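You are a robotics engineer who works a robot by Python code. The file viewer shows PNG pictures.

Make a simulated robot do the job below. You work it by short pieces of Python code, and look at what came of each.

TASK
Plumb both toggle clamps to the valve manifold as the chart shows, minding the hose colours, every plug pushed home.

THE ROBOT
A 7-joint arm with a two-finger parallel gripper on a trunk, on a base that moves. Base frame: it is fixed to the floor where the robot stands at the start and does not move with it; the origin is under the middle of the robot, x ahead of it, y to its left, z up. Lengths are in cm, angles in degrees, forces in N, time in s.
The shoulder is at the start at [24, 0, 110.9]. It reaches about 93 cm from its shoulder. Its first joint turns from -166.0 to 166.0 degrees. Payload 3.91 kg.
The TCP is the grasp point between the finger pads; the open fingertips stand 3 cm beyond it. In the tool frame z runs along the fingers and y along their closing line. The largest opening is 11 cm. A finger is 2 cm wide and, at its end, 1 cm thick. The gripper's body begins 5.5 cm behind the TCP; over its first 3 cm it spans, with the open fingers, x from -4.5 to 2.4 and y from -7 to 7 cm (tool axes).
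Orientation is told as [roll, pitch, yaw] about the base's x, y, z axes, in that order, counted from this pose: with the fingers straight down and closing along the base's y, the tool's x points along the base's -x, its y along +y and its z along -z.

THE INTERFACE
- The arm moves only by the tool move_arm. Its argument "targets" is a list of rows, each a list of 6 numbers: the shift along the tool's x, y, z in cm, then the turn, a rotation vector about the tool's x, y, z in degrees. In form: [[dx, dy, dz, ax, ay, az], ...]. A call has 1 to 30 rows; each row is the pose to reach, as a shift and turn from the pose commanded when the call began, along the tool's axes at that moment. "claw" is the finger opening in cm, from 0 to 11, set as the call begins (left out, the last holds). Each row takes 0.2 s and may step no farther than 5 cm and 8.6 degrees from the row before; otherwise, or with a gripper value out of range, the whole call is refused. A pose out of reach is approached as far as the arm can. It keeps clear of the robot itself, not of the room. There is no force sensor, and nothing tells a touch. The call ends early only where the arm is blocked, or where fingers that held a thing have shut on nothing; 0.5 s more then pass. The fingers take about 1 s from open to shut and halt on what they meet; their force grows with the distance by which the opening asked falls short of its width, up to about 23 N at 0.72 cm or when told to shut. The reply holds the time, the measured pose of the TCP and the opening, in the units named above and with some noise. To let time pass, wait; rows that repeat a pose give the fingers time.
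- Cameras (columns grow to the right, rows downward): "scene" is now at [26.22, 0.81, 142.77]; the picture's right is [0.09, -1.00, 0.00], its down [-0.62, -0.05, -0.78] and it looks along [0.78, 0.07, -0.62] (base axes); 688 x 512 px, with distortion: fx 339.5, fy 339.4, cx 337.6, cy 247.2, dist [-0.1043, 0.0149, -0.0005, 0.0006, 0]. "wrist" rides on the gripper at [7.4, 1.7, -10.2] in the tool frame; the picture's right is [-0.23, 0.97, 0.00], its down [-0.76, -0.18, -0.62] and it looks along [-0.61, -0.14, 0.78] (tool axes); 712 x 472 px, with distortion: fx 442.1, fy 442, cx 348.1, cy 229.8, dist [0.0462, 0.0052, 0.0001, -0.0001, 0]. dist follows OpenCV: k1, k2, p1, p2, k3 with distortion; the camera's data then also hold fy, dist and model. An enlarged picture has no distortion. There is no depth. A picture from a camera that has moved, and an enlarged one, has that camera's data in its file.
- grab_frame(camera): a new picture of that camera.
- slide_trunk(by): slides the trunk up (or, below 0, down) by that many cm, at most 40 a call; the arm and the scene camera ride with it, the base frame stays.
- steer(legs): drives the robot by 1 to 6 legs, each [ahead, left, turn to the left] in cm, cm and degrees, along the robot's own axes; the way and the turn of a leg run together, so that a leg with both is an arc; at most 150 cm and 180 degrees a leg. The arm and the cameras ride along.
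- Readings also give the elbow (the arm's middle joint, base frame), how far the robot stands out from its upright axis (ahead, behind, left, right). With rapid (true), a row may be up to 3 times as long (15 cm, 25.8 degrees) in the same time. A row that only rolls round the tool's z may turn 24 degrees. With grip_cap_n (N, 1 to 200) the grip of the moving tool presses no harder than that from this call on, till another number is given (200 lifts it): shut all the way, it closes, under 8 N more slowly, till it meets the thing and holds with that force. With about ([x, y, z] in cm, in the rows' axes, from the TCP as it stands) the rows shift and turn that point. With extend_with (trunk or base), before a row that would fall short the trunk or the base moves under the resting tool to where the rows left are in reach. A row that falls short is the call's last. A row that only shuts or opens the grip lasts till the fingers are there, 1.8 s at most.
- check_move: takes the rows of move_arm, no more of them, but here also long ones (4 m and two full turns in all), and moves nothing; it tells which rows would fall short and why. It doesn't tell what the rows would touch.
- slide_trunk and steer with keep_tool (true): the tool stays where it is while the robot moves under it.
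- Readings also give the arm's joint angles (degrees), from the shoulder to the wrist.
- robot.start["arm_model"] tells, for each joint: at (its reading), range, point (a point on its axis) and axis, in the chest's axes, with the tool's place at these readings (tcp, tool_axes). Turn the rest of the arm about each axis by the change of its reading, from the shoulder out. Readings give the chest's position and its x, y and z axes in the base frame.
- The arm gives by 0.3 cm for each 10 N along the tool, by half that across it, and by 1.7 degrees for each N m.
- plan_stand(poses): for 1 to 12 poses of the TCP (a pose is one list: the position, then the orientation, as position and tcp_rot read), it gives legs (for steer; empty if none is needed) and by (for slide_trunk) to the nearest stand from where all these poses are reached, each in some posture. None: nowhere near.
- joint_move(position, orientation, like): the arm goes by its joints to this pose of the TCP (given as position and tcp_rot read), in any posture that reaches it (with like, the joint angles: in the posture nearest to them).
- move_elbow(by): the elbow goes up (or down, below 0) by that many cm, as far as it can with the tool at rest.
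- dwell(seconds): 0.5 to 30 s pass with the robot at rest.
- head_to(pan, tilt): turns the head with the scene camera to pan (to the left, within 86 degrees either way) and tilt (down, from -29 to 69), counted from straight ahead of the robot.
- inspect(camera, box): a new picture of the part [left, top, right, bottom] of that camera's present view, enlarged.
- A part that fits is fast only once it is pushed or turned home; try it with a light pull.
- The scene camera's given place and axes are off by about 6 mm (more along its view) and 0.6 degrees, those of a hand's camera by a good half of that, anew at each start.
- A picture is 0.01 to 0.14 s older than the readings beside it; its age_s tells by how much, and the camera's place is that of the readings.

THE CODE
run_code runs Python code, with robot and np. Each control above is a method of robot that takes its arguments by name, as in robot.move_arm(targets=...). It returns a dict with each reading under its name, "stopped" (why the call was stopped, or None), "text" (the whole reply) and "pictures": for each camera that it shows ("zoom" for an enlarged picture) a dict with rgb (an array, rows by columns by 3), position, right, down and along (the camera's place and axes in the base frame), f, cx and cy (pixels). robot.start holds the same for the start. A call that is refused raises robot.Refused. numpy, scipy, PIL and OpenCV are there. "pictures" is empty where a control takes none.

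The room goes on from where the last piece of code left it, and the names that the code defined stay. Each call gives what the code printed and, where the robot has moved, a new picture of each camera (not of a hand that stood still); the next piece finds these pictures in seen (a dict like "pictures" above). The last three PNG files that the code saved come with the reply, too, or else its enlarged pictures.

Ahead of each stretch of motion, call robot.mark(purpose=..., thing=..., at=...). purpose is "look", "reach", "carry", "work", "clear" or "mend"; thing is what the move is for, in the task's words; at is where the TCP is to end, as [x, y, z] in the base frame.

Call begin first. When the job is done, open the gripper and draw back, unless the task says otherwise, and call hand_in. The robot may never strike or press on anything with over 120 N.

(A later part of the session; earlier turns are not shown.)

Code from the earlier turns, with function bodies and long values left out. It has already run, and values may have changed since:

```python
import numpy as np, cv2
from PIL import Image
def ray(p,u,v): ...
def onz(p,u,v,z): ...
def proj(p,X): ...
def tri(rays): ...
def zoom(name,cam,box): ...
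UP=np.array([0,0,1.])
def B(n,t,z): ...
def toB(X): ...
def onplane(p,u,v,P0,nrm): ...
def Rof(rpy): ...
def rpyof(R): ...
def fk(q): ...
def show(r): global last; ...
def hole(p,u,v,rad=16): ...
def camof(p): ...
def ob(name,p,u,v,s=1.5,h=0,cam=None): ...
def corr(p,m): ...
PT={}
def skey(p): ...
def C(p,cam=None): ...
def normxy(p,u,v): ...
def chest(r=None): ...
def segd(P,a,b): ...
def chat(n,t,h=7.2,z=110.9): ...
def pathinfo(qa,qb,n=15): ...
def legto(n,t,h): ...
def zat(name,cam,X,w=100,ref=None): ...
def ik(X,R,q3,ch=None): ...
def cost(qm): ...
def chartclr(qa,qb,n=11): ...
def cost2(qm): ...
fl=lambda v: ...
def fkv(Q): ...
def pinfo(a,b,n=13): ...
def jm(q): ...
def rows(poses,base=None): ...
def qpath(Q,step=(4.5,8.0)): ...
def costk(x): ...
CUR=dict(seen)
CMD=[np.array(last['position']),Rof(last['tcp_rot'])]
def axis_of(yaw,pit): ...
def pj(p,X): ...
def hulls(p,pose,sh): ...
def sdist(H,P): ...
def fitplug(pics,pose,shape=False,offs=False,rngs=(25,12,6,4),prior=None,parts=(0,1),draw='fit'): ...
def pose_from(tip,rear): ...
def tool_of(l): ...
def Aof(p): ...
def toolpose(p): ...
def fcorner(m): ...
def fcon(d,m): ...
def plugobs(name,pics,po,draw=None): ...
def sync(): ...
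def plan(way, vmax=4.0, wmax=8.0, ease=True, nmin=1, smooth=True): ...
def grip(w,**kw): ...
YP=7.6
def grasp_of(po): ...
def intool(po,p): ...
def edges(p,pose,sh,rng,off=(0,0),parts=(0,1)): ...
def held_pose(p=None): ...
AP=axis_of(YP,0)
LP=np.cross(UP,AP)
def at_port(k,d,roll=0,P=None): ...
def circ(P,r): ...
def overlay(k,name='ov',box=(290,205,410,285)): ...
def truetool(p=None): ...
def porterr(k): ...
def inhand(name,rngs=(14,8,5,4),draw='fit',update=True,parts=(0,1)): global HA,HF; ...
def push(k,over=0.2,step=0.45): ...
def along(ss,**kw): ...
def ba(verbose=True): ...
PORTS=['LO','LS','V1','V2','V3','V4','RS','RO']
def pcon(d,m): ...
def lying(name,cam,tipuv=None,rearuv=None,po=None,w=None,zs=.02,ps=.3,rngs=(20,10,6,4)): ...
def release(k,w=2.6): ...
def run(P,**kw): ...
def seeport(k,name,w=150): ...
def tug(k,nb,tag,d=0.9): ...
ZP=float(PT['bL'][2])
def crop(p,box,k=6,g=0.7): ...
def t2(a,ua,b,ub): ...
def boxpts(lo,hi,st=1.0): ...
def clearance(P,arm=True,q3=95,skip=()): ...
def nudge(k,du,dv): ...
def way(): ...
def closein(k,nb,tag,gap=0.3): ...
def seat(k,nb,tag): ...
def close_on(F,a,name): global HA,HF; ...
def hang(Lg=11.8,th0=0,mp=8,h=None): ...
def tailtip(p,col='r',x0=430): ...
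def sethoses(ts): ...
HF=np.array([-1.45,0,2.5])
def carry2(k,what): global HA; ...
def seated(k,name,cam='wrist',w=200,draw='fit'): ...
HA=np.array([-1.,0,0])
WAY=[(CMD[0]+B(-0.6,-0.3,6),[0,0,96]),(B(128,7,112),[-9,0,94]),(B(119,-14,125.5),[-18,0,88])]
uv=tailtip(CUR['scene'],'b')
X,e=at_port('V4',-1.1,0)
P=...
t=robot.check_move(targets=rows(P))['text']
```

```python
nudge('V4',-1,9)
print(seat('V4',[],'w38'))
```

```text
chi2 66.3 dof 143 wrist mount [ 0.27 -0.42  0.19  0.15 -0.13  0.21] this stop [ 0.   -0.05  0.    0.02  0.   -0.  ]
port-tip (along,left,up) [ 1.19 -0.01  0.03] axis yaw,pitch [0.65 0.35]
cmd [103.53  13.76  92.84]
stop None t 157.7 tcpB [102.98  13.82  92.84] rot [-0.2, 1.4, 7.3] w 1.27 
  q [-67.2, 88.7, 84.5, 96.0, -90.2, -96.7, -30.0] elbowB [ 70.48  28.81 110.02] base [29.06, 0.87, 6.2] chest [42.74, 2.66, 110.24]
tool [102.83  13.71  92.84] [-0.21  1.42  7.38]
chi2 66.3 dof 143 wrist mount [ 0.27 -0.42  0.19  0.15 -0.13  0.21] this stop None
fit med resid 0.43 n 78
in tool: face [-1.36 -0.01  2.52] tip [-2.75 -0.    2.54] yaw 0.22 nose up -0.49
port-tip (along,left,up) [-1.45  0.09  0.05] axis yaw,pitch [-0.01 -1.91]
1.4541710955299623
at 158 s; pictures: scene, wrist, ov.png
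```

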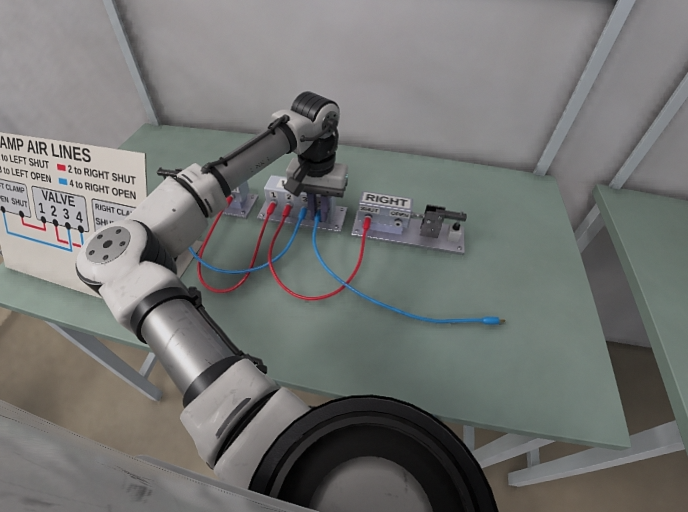

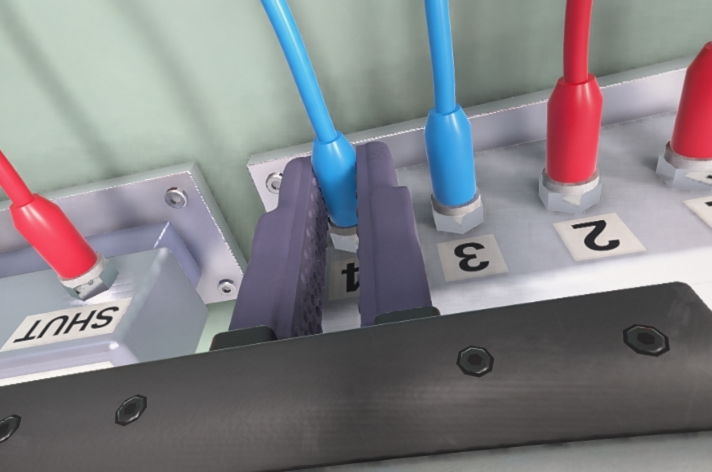

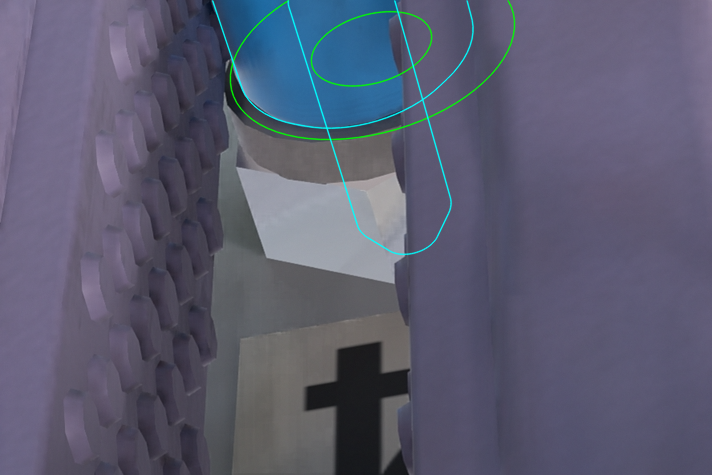

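```python
dp=tug('V4',[],'w39',0.88);print(dp);assert dp>1.33
release('V4',2.6);sync();seated('V4','st39',draw='fit1')
poT=lying('t7','scene',(507,322),(482,320),zs=.08,ps=2);assert abs(poT[4])<3;poT[2]=ZP;poT[4]=0;G,e=grasp_of(poT);print(toB(G),e)
P=plan([(CMD[0]+B(-0.4,0,3),[0,0,7.6]),(CMD[0]+B(-0.8,0,6.5),[0,0,7.6]),(B(95,-6,99),[0,0,-32]),(G+6*UP,e),(G-0.25*UP,e)],vmax=4.0);t=robot.check_move(targets=rows(P))['text'];print(len(P),t);assert t.startswith('every')
robot.mark(purpose='reach',thing='free plug of the second blue hose',at=fl(G))
run(P);sync()
poT=lying('t7w','wrist',po=poT,zs=.07,ps=2);F,a=intool(poT,'t7w')
```

```text
stop None t 158.3 tcpB [102.82  13.72  92.79] rot [0.0, -0.2, 7.6] w 1.27 
  q [-68.3, 88.4, 84.2, 97.8, -89.2, -95.8, -30.8] elbowB [ 69.93  28.81 109.65] base [29.11, 0.88, 6.2] chest [42.94, 2.81, 110.22]
tool [102.74  13.74  92.79] [-0.01 -0.15  7.4 ]
chi2 66.3 dof 143 wrist mount [ 0.27 -0.42  0.19  0.15 -0.13  0.21] this stop None
fit med resid 0.42 n 78
in tool: face [-1.35 -0.    2.51] tip [-2.74  0.    2.52] yaw 0.24 nose up -0.6
port-tip (along,left,up) [-1.44  0.05  0.01] axis yaw,pitch [ 0.05 -0.45]
1.4373869950128084
stop None t 159.0 tcpB [102.62  13.85  92.78] rot [0.0, -0.3, 7.6] w 2.56 
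  q [-68.6, 88.4, 84.2, 98.2, -89.2, -95.8, -30.9] elbowB [ 69.85  29.12 109.62] base [29.07, 0.88, 6.2] chest [42.91, 2.69, 110.21]
tool [102.5   13.78  92.73] [-0.01 -0.22  7.57]
fit med resid 0.67 n 123
V4 face-collar (along,left,up) [ 0.09 -0.1  -0.02] yaw,pitch [0.88 4.67]
fit med resid 0.24 n 173
plug face [ 88.34 -24.48  85.41] yaw,pitch [-71.69  -0.45]
[ 88.06 -23.09  88.03] [0, 0, -71.68603701958283]
14 every row is in reach
stop None t 162.4 tcpB [ 88.29 -23.24  88.04] rot [-0.2, 0.1, -71.5] w 2.56 
  q [-32.4, 89.3, 92.2, 122.4, -88.4, -88.7, -12.4] elbowB [ 85.55  12.69 109.59] base [29.07, 0.88, 6.2] chest [42.91, 2.76, 110.09]
tool [ 88.05 -23.04  88.02] [ -0.07   0.16 -71.6 ]
fit med resid 0.22 n 167
plug face [ 88.1  -24.39  85.54] yaw,pitch [-72.17  -0.6 ]
in tool: face [-1.34 -0.21  2.48] tip [-2.73 -0.23  2.49] yaw -0.57 nose up -0.44
at 162 s; pictures: scene, wrist, ov.png, fit1.png, fit.png
```

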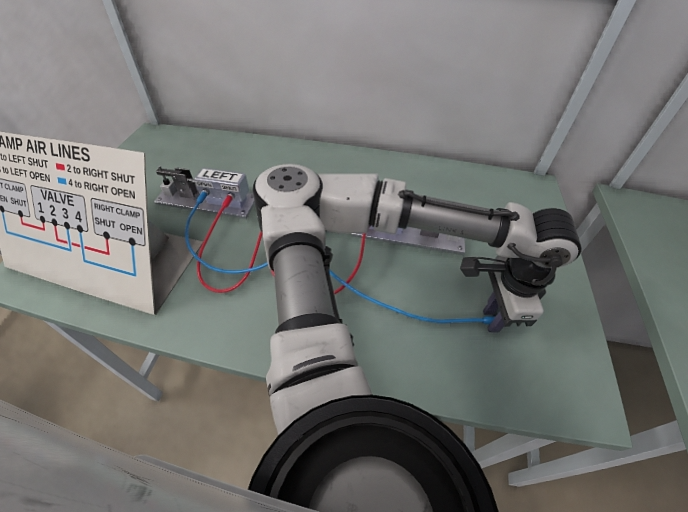

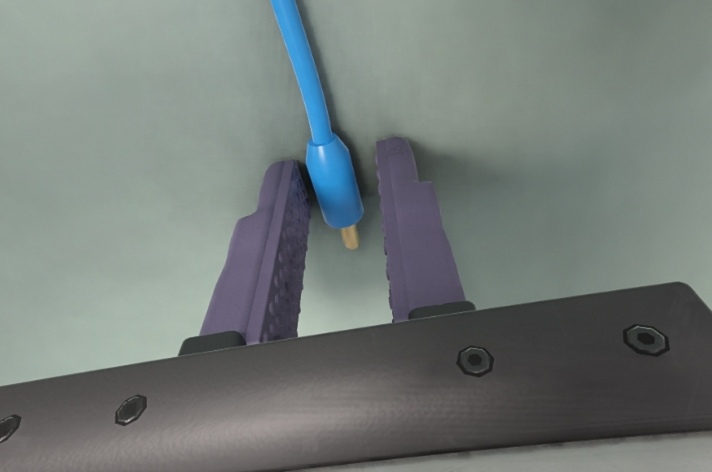

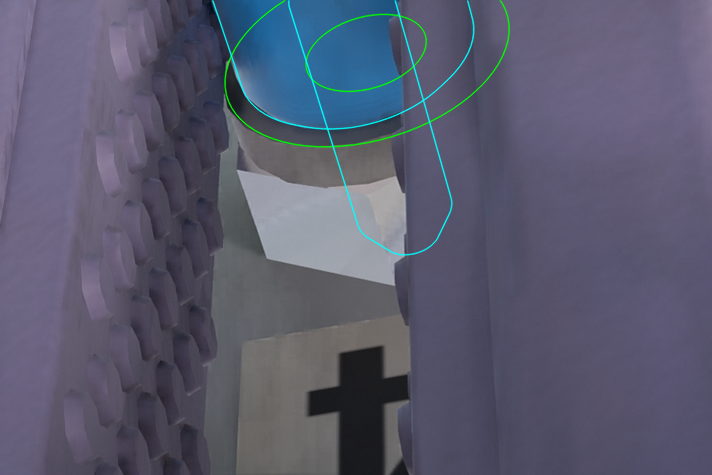

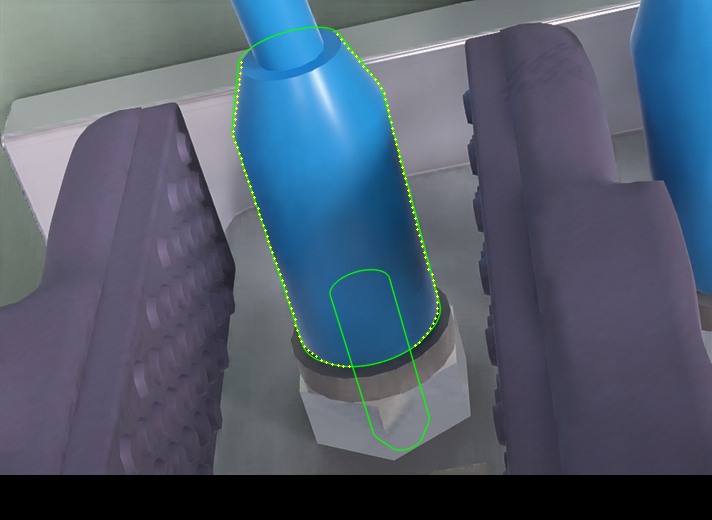

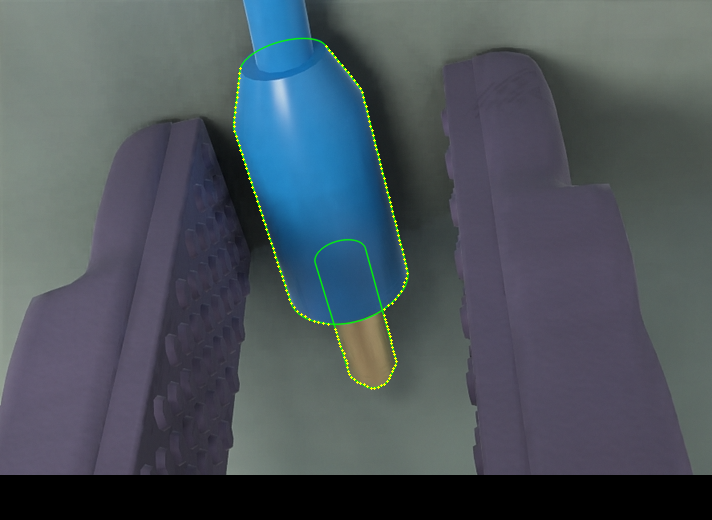

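```python
close_on(F,a,'h40')
assert abs(HA[1])<0.04 and abs(HA[2])<0.06 and HF[2]<2.76
HF[1]=0
carry2('RO','blue')
inhand('h41');porterr('RO');overlay('RO')
```

```text
stop None t 163.1 tcpB [ 88.29 -23.24  88.03] rot [-0.2, 0.1, -71.5] w 1.26 
  q [-32.4, 89.3, 92.2, 122.4, -88.4, -88.7, -12.4] elbowB [ 85.55  12.69 109.59] base [29.07, 0.88, 6.2] chest [42.91, 2.76, 110.09]
tool [ 88.05 -23.04  88.01] [ -0.08   0.15 -71.6 ]
fit med resid 0.49 n 97
in tool: face [-1.34  0.02  2.47] tip [-2.73  0.04  2.45] yaw 0.8 nose up 0.81
16 every row is in reach
stop None t 166.9 tcpB [100.27  -2.96  92.72] rot [-0.2, 0.0, 7.8] w 1.26 
  q [-55.6, 92.6, 87.4, 109.1, -93.5, -91.3, -55.3] elbowB [ 76.87  24.52 112.25] base [29.07, 0.88, 6.2] chest [42.85, 2.73, 110.3]
tool [100.18  -3.06  92.81] [-0.3  -0.14  7.83]
fit med resid 0.58 n 98
in tool: face [-1.38 -0.01  2.53] tip [-2.77 -0.01  2.52] yaw 0.05 nose up 0.77
port-tip (along,left,up) [ 1.19  0.02 -0.02] axis yaw,pitch [0.28 0.91]
at 167 s; pictures: scene, wrist, fit0.png, fit.png, ov.png
```

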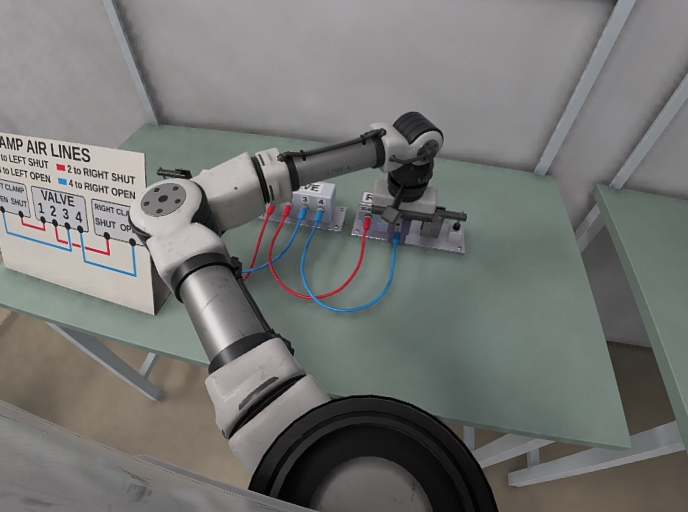

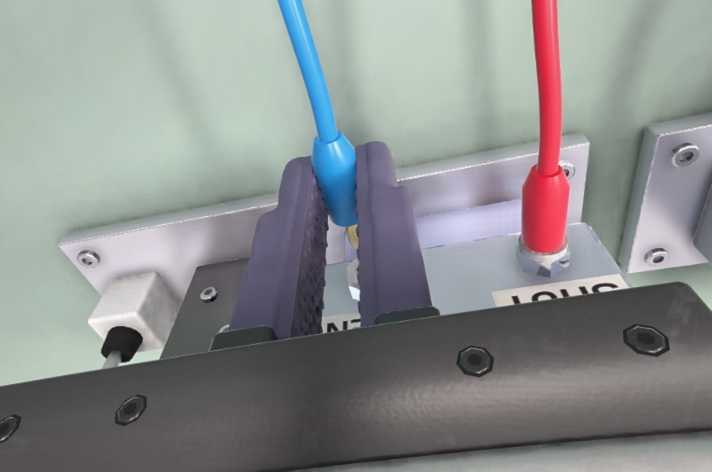

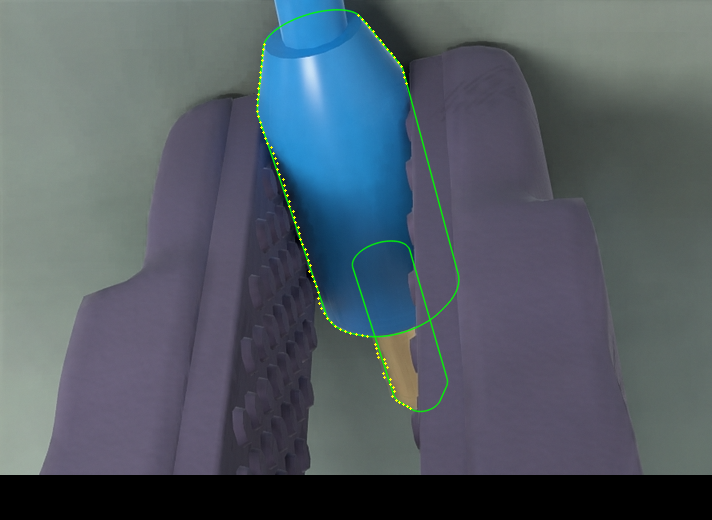

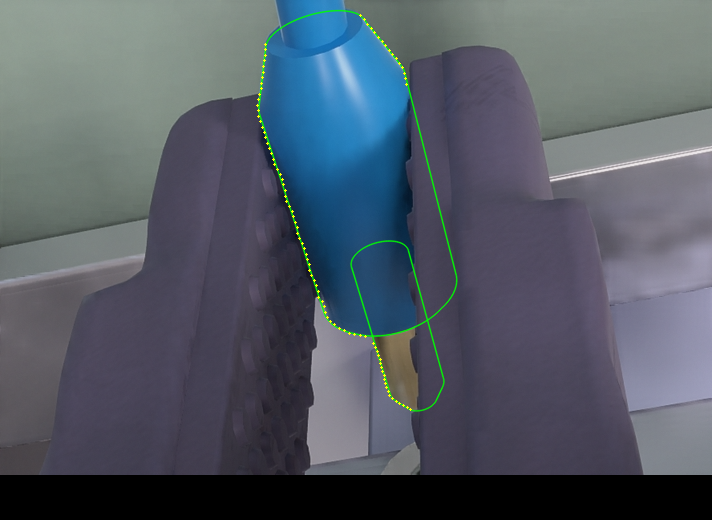

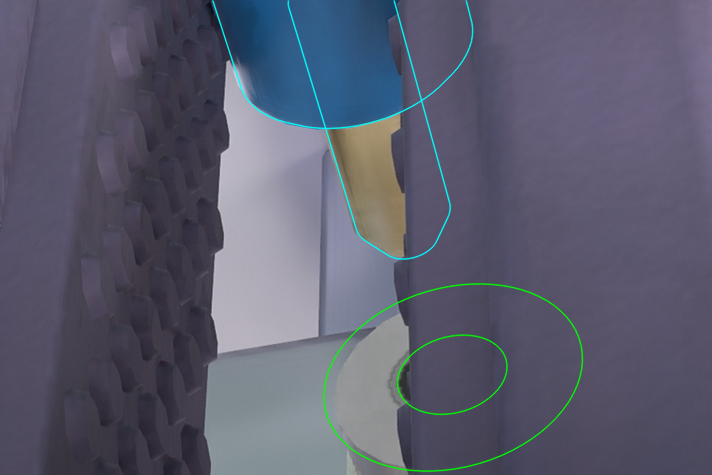

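```python
nudge('RO',3,1)
print(seat('RO',[],'w42'))
```

```text
chi2 66.4 dof 145 wrist mount [ 0.27 -0.42  0.19  0.15 -0.13  0.21] this stop [-0.01 -0.    0.    0.   -0.01  0.  ]
port-tip (along,left,up) [ 1.2   0.04 -0.01] axis yaw,pitch [0.28 0.9 ]
cmd [103.57  -3.    92.79]
stop None t 168.7 tcpB [103.07  -2.99  92.84] rot [-0.2, 1.6, 7.6] w 1.3 
  q [-51.9, 93.1, 88.0, 101.6, -94.7, -92.2, -51.4] elbowB [ 78.45  22.67 112.06] base [29.06, 0.87, 6.2] chest [42.78, 2.76, 110.01]
tool [103.02  -3.06  92.69] [-0.04  1.4   7.57]
chi2 66.4 dof 145 wrist mount [ 0.27 -0.42  0.19  0.15 -0.13  0.21] this stop None
fit med resid 0.36 n 79
in tool: face [-1.24  0.01  2.46] tip [-2.63  0.01  2.48] yaw 0.07 nose up -0.99
port-tip (along,left,up) [-1.45  0.02  0.13] axis yaw,pitch [ 0.05 -2.39]
1.4467620717033374
at 169 s; pictures: scene, wrist, ov.png
```

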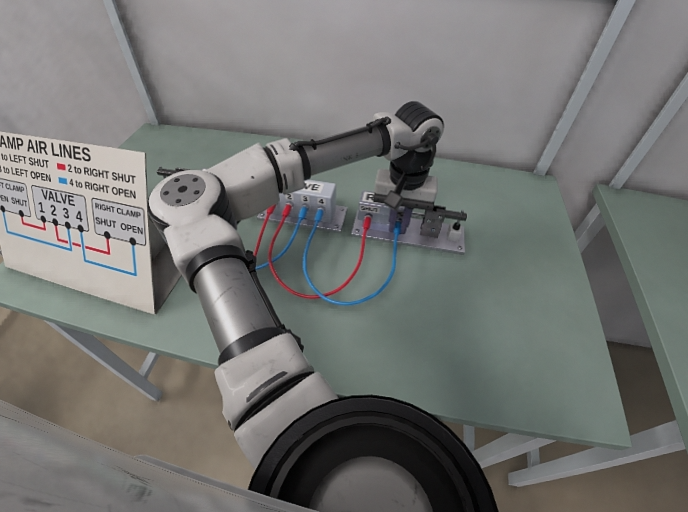

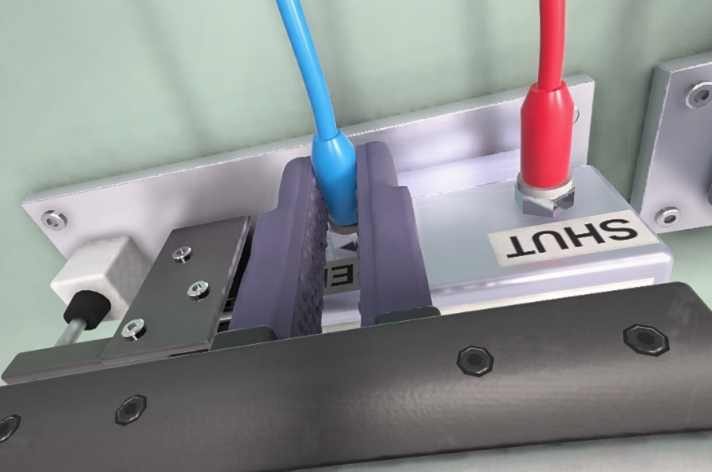

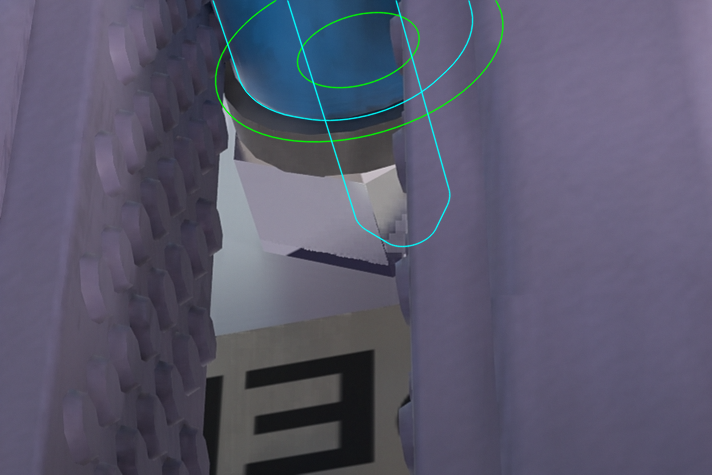

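```python
dp=tug('RO',[],'w43',0.83);print(dp);assert dp>1.33
release('RO',3.0);sync();seated('RO','st43',draw='fit1')
Xe=B(91,2,116)
P=plan([(CMD[0]+B(-0.7,0,7),[0,0,7.6]),(Xe,[0,0,7.6])],vmax=4.2);t=robot.check_move(targets=rows(P))['text'];print(len(P),t);assert t.startswith('every')
robot.mark(purpose='clear',thing='plumbed clamps and valve',at=fl(Xe))
run(P,claw=5.0);sync()
```

```text
stop None t 169.3 tcpB [103.04  -3.    92.81] rot [-0.2, 0.6, 7.8] w 1.24 
  q [-52.5, 93.0, 87.8, 102.8, -94.0, -91.6, -52.1] elbowB [ 78.18  22.8  112.4 ] base [29.1, 0.88, 6.2] chest [42.97, 2.87, 110.09]
tool [102.96  -3.06  92.82] [-0.17  0.41  7.81]
chi2 66.4 dof 145 wrist mount [ 0.27 -0.42  0.19  0.15 -0.13  0.21] this stop None
fit med resid 0.39 n 79
in tool: face [-1.23  0.02  2.44] tip [-2.62  0.02  2.46] yaw 0.18 nose up -0.87
port-tip (along,left,up) [-1.42  0.01 -0.06] axis yaw,pitch [ 0.38 -1.28]
1.423445830301643
stop None t 170.0 tcpB [103.    -3.09  92.8 ] rot [-0.1, 0.0, 7.9] w 3.01 
  q [-52.6, 93.1, 87.7, 103.0, -93.7, -91.4, -52.2] elbowB [ 78.06  23.24 112.05] base [29.08, 0.88, 6.2] chest [42.96, 2.86, 110.09]
tool [102.97  -3.07  92.79] [-0.11 -0.02  7.77]
fit med resid 0.66 n 124
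RO face-collar (along,left,up) [ 0.01 -0.06 -0.01] yaw,pitch [0.9  5.92]
8 every row is in reach
stop None t 172.1 tcpB [ 91.15   2.08 115.97] rot [-0.2, 0.0, 7.9] w 4.98 
  q [-70.1, 110.9, 62.1, 110.8, -120.7, -106.2, -52.1] elbowB [ 67.69  26.23 124.77] base [29.07, 0.87, 6.2] chest [42.81, 2.63, 110.2]
tool [ 91.25   2.04 115.98] [-0.13 -0.18  7.76]
at 172 s; pictures: scene, wrist, ov.png, fit1.png
```

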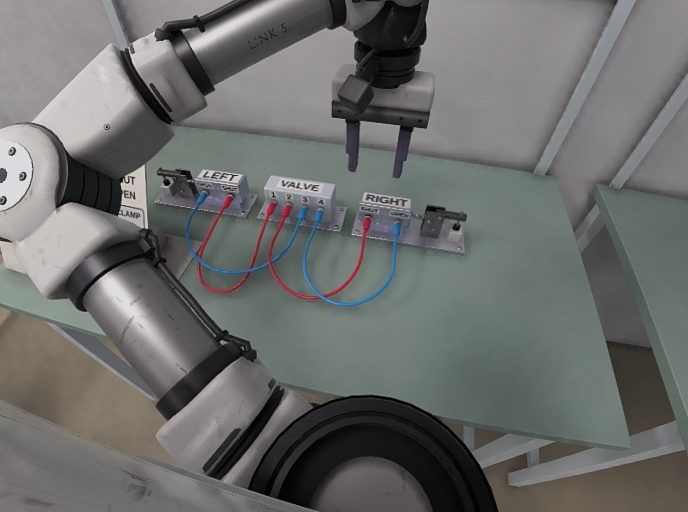

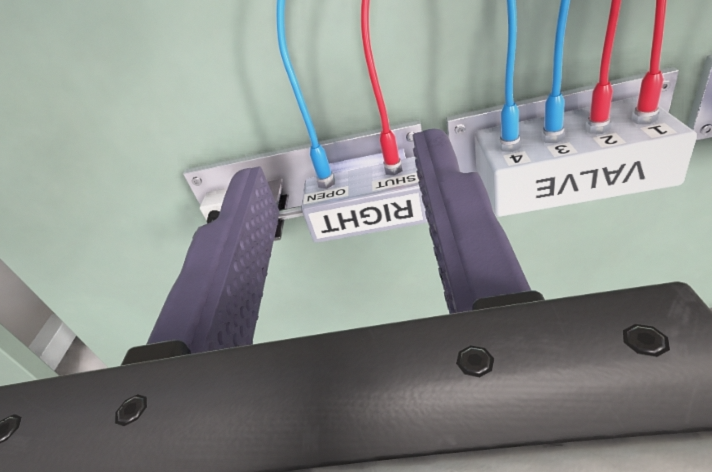

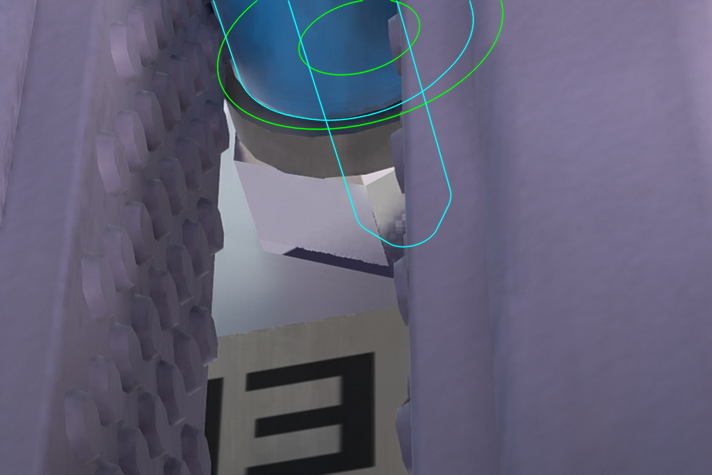

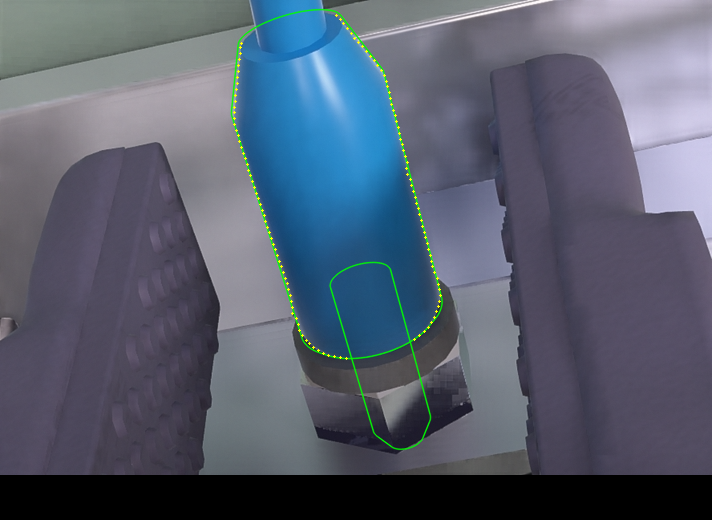

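```python
def seated2(k,cams):
    nm=[]
    for c in cams: zat('fin'+k+c,c,PT[k]-1.2*AP,118 if c=='wrist' else 57);nm.append('fin'+k+c)
    po,_,of=fitplug(nm,np.r_[PT[k],YP,3],rngs=(12,8,5,4),parts=(0,),draw=None,prior=(lambda po:np.array([(po[2]-PT[k][2])/.03])))
    d=po[:3]-PT[k];print(k,'face-collar',np.array([d@AP,d@LP,d[2]]),'yaw,pitch',po[3:]-[YP,0])
for k in PORTS: seated2(k,['scene'] if k[0]=='L' else ['wrist','scene'])
a=zoom('fa','wrist',[480,55,690,175]);b=zoom('fb','wrist',[280,110,430,210])
Image.fromarray(np.vstack([a['rgb'],b['rgb']])).save('s.png')
a=zoom('fc','scene',[185,165,345,235]);b=zoom('fd','scene',[290,180,420,245])
Image.fromarray(np.vstack([a['rgb'],b['rgb']])).save('s2.png')
Image.fromarray(zoom('fe','scene',[145,150,425,320])['rgb']).save('s3.png')
```

```text
fit med resid 0.44 n 115
LO face-collar [ 0.03 -0.01 -0.02] yaw,pitch [ 0.89 -1.17]
fit med resid 0.24 n 116
LS face-collar [ 0.03 -0.01 -0.01] yaw,pitch [ 1.01 -1.8 ]
fit med resid 0.67 n 236
V1 face-collar [ 0.3   0.01 -0.15] yaw,pitch [-2.13  4.2 ]
fit med resid 0.82 n 237
V2 face-collar [ 0.27 -0.02 -0.11] yaw,pitch [-1.95  4.94]
fit med resid 0.75 n 234
V3 face-collar [ 0.2  -0.04 -0.07] yaw,pitch [ 0.83 -0.71]
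fit med resid 0.8 n 236
V4 face-collar [ 0.22 -0.04 -0.06] yaw,pitch [-0.22  0.32]
fit med resid 0.78 n 233
RS face-collar [ 0.11 -0.02  0.05] yaw,pitch [ 0.45 -4.7 ]
fit med resid 0.62 n 235
RO face-collar [ 0.14 -0.01  0.06] yaw,pitch [-0.2  -2.24]
at 172 s; pictures: s.png, s2.png, s3.png
```

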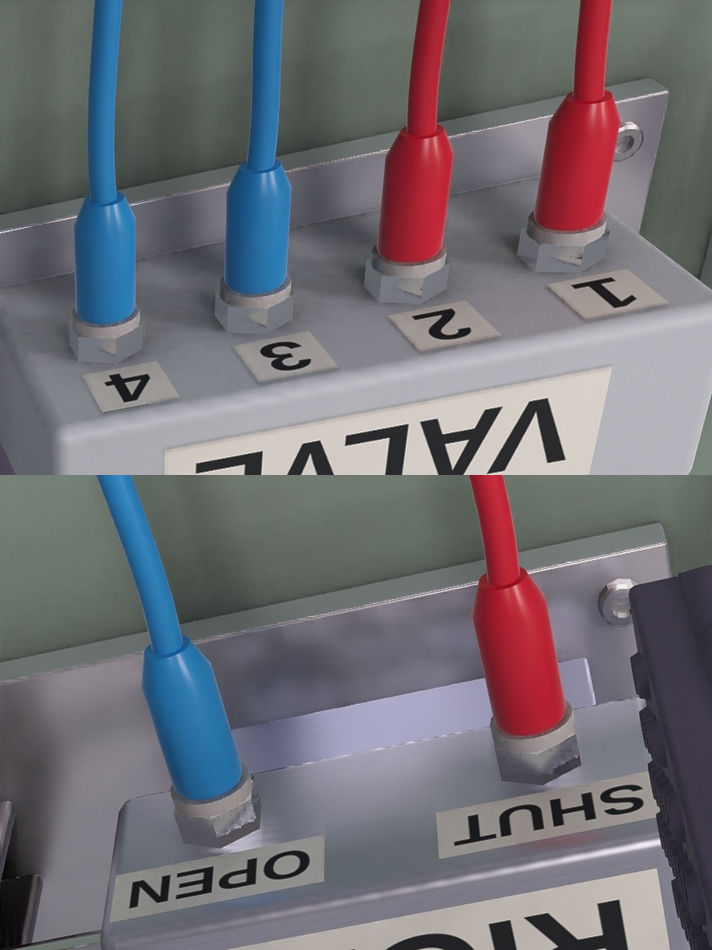

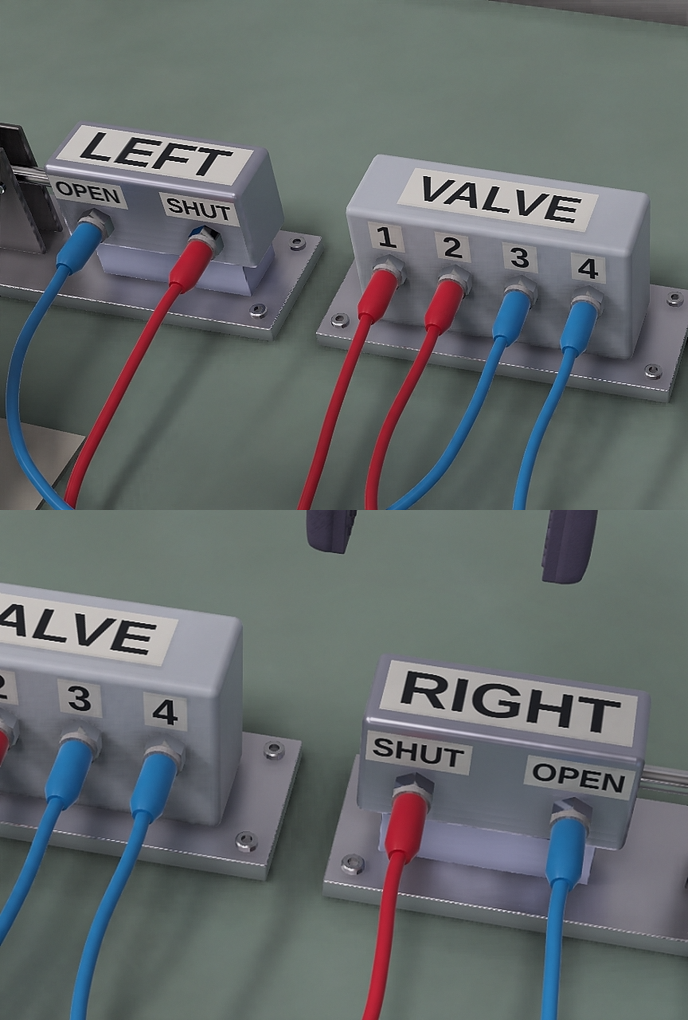

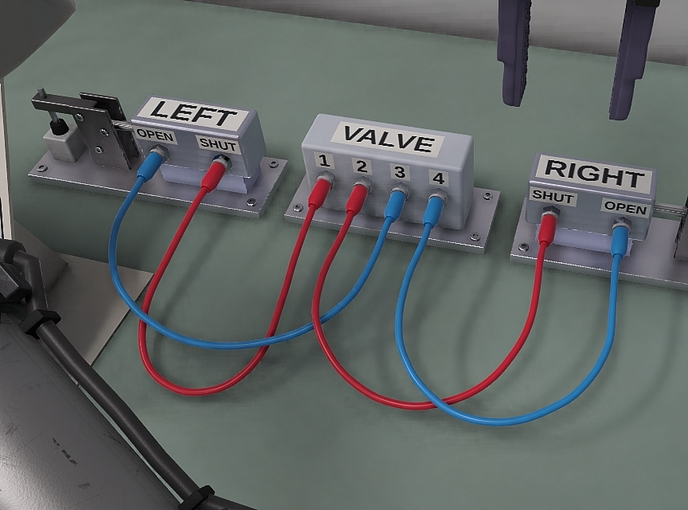

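```python
print('chart foot corner now',toB(onz(C('fe'),153,273,85)),'before',toB(onz(C('ch1'),643,319,85)))
```

```text
chart foot corner now [94.31 38.56 85.  ] before [94.21 38.53 85.  ]
at 172 s; pictures: none, as the robot has not moved
```

Request:
hand_in()

```text
Handed in.
```

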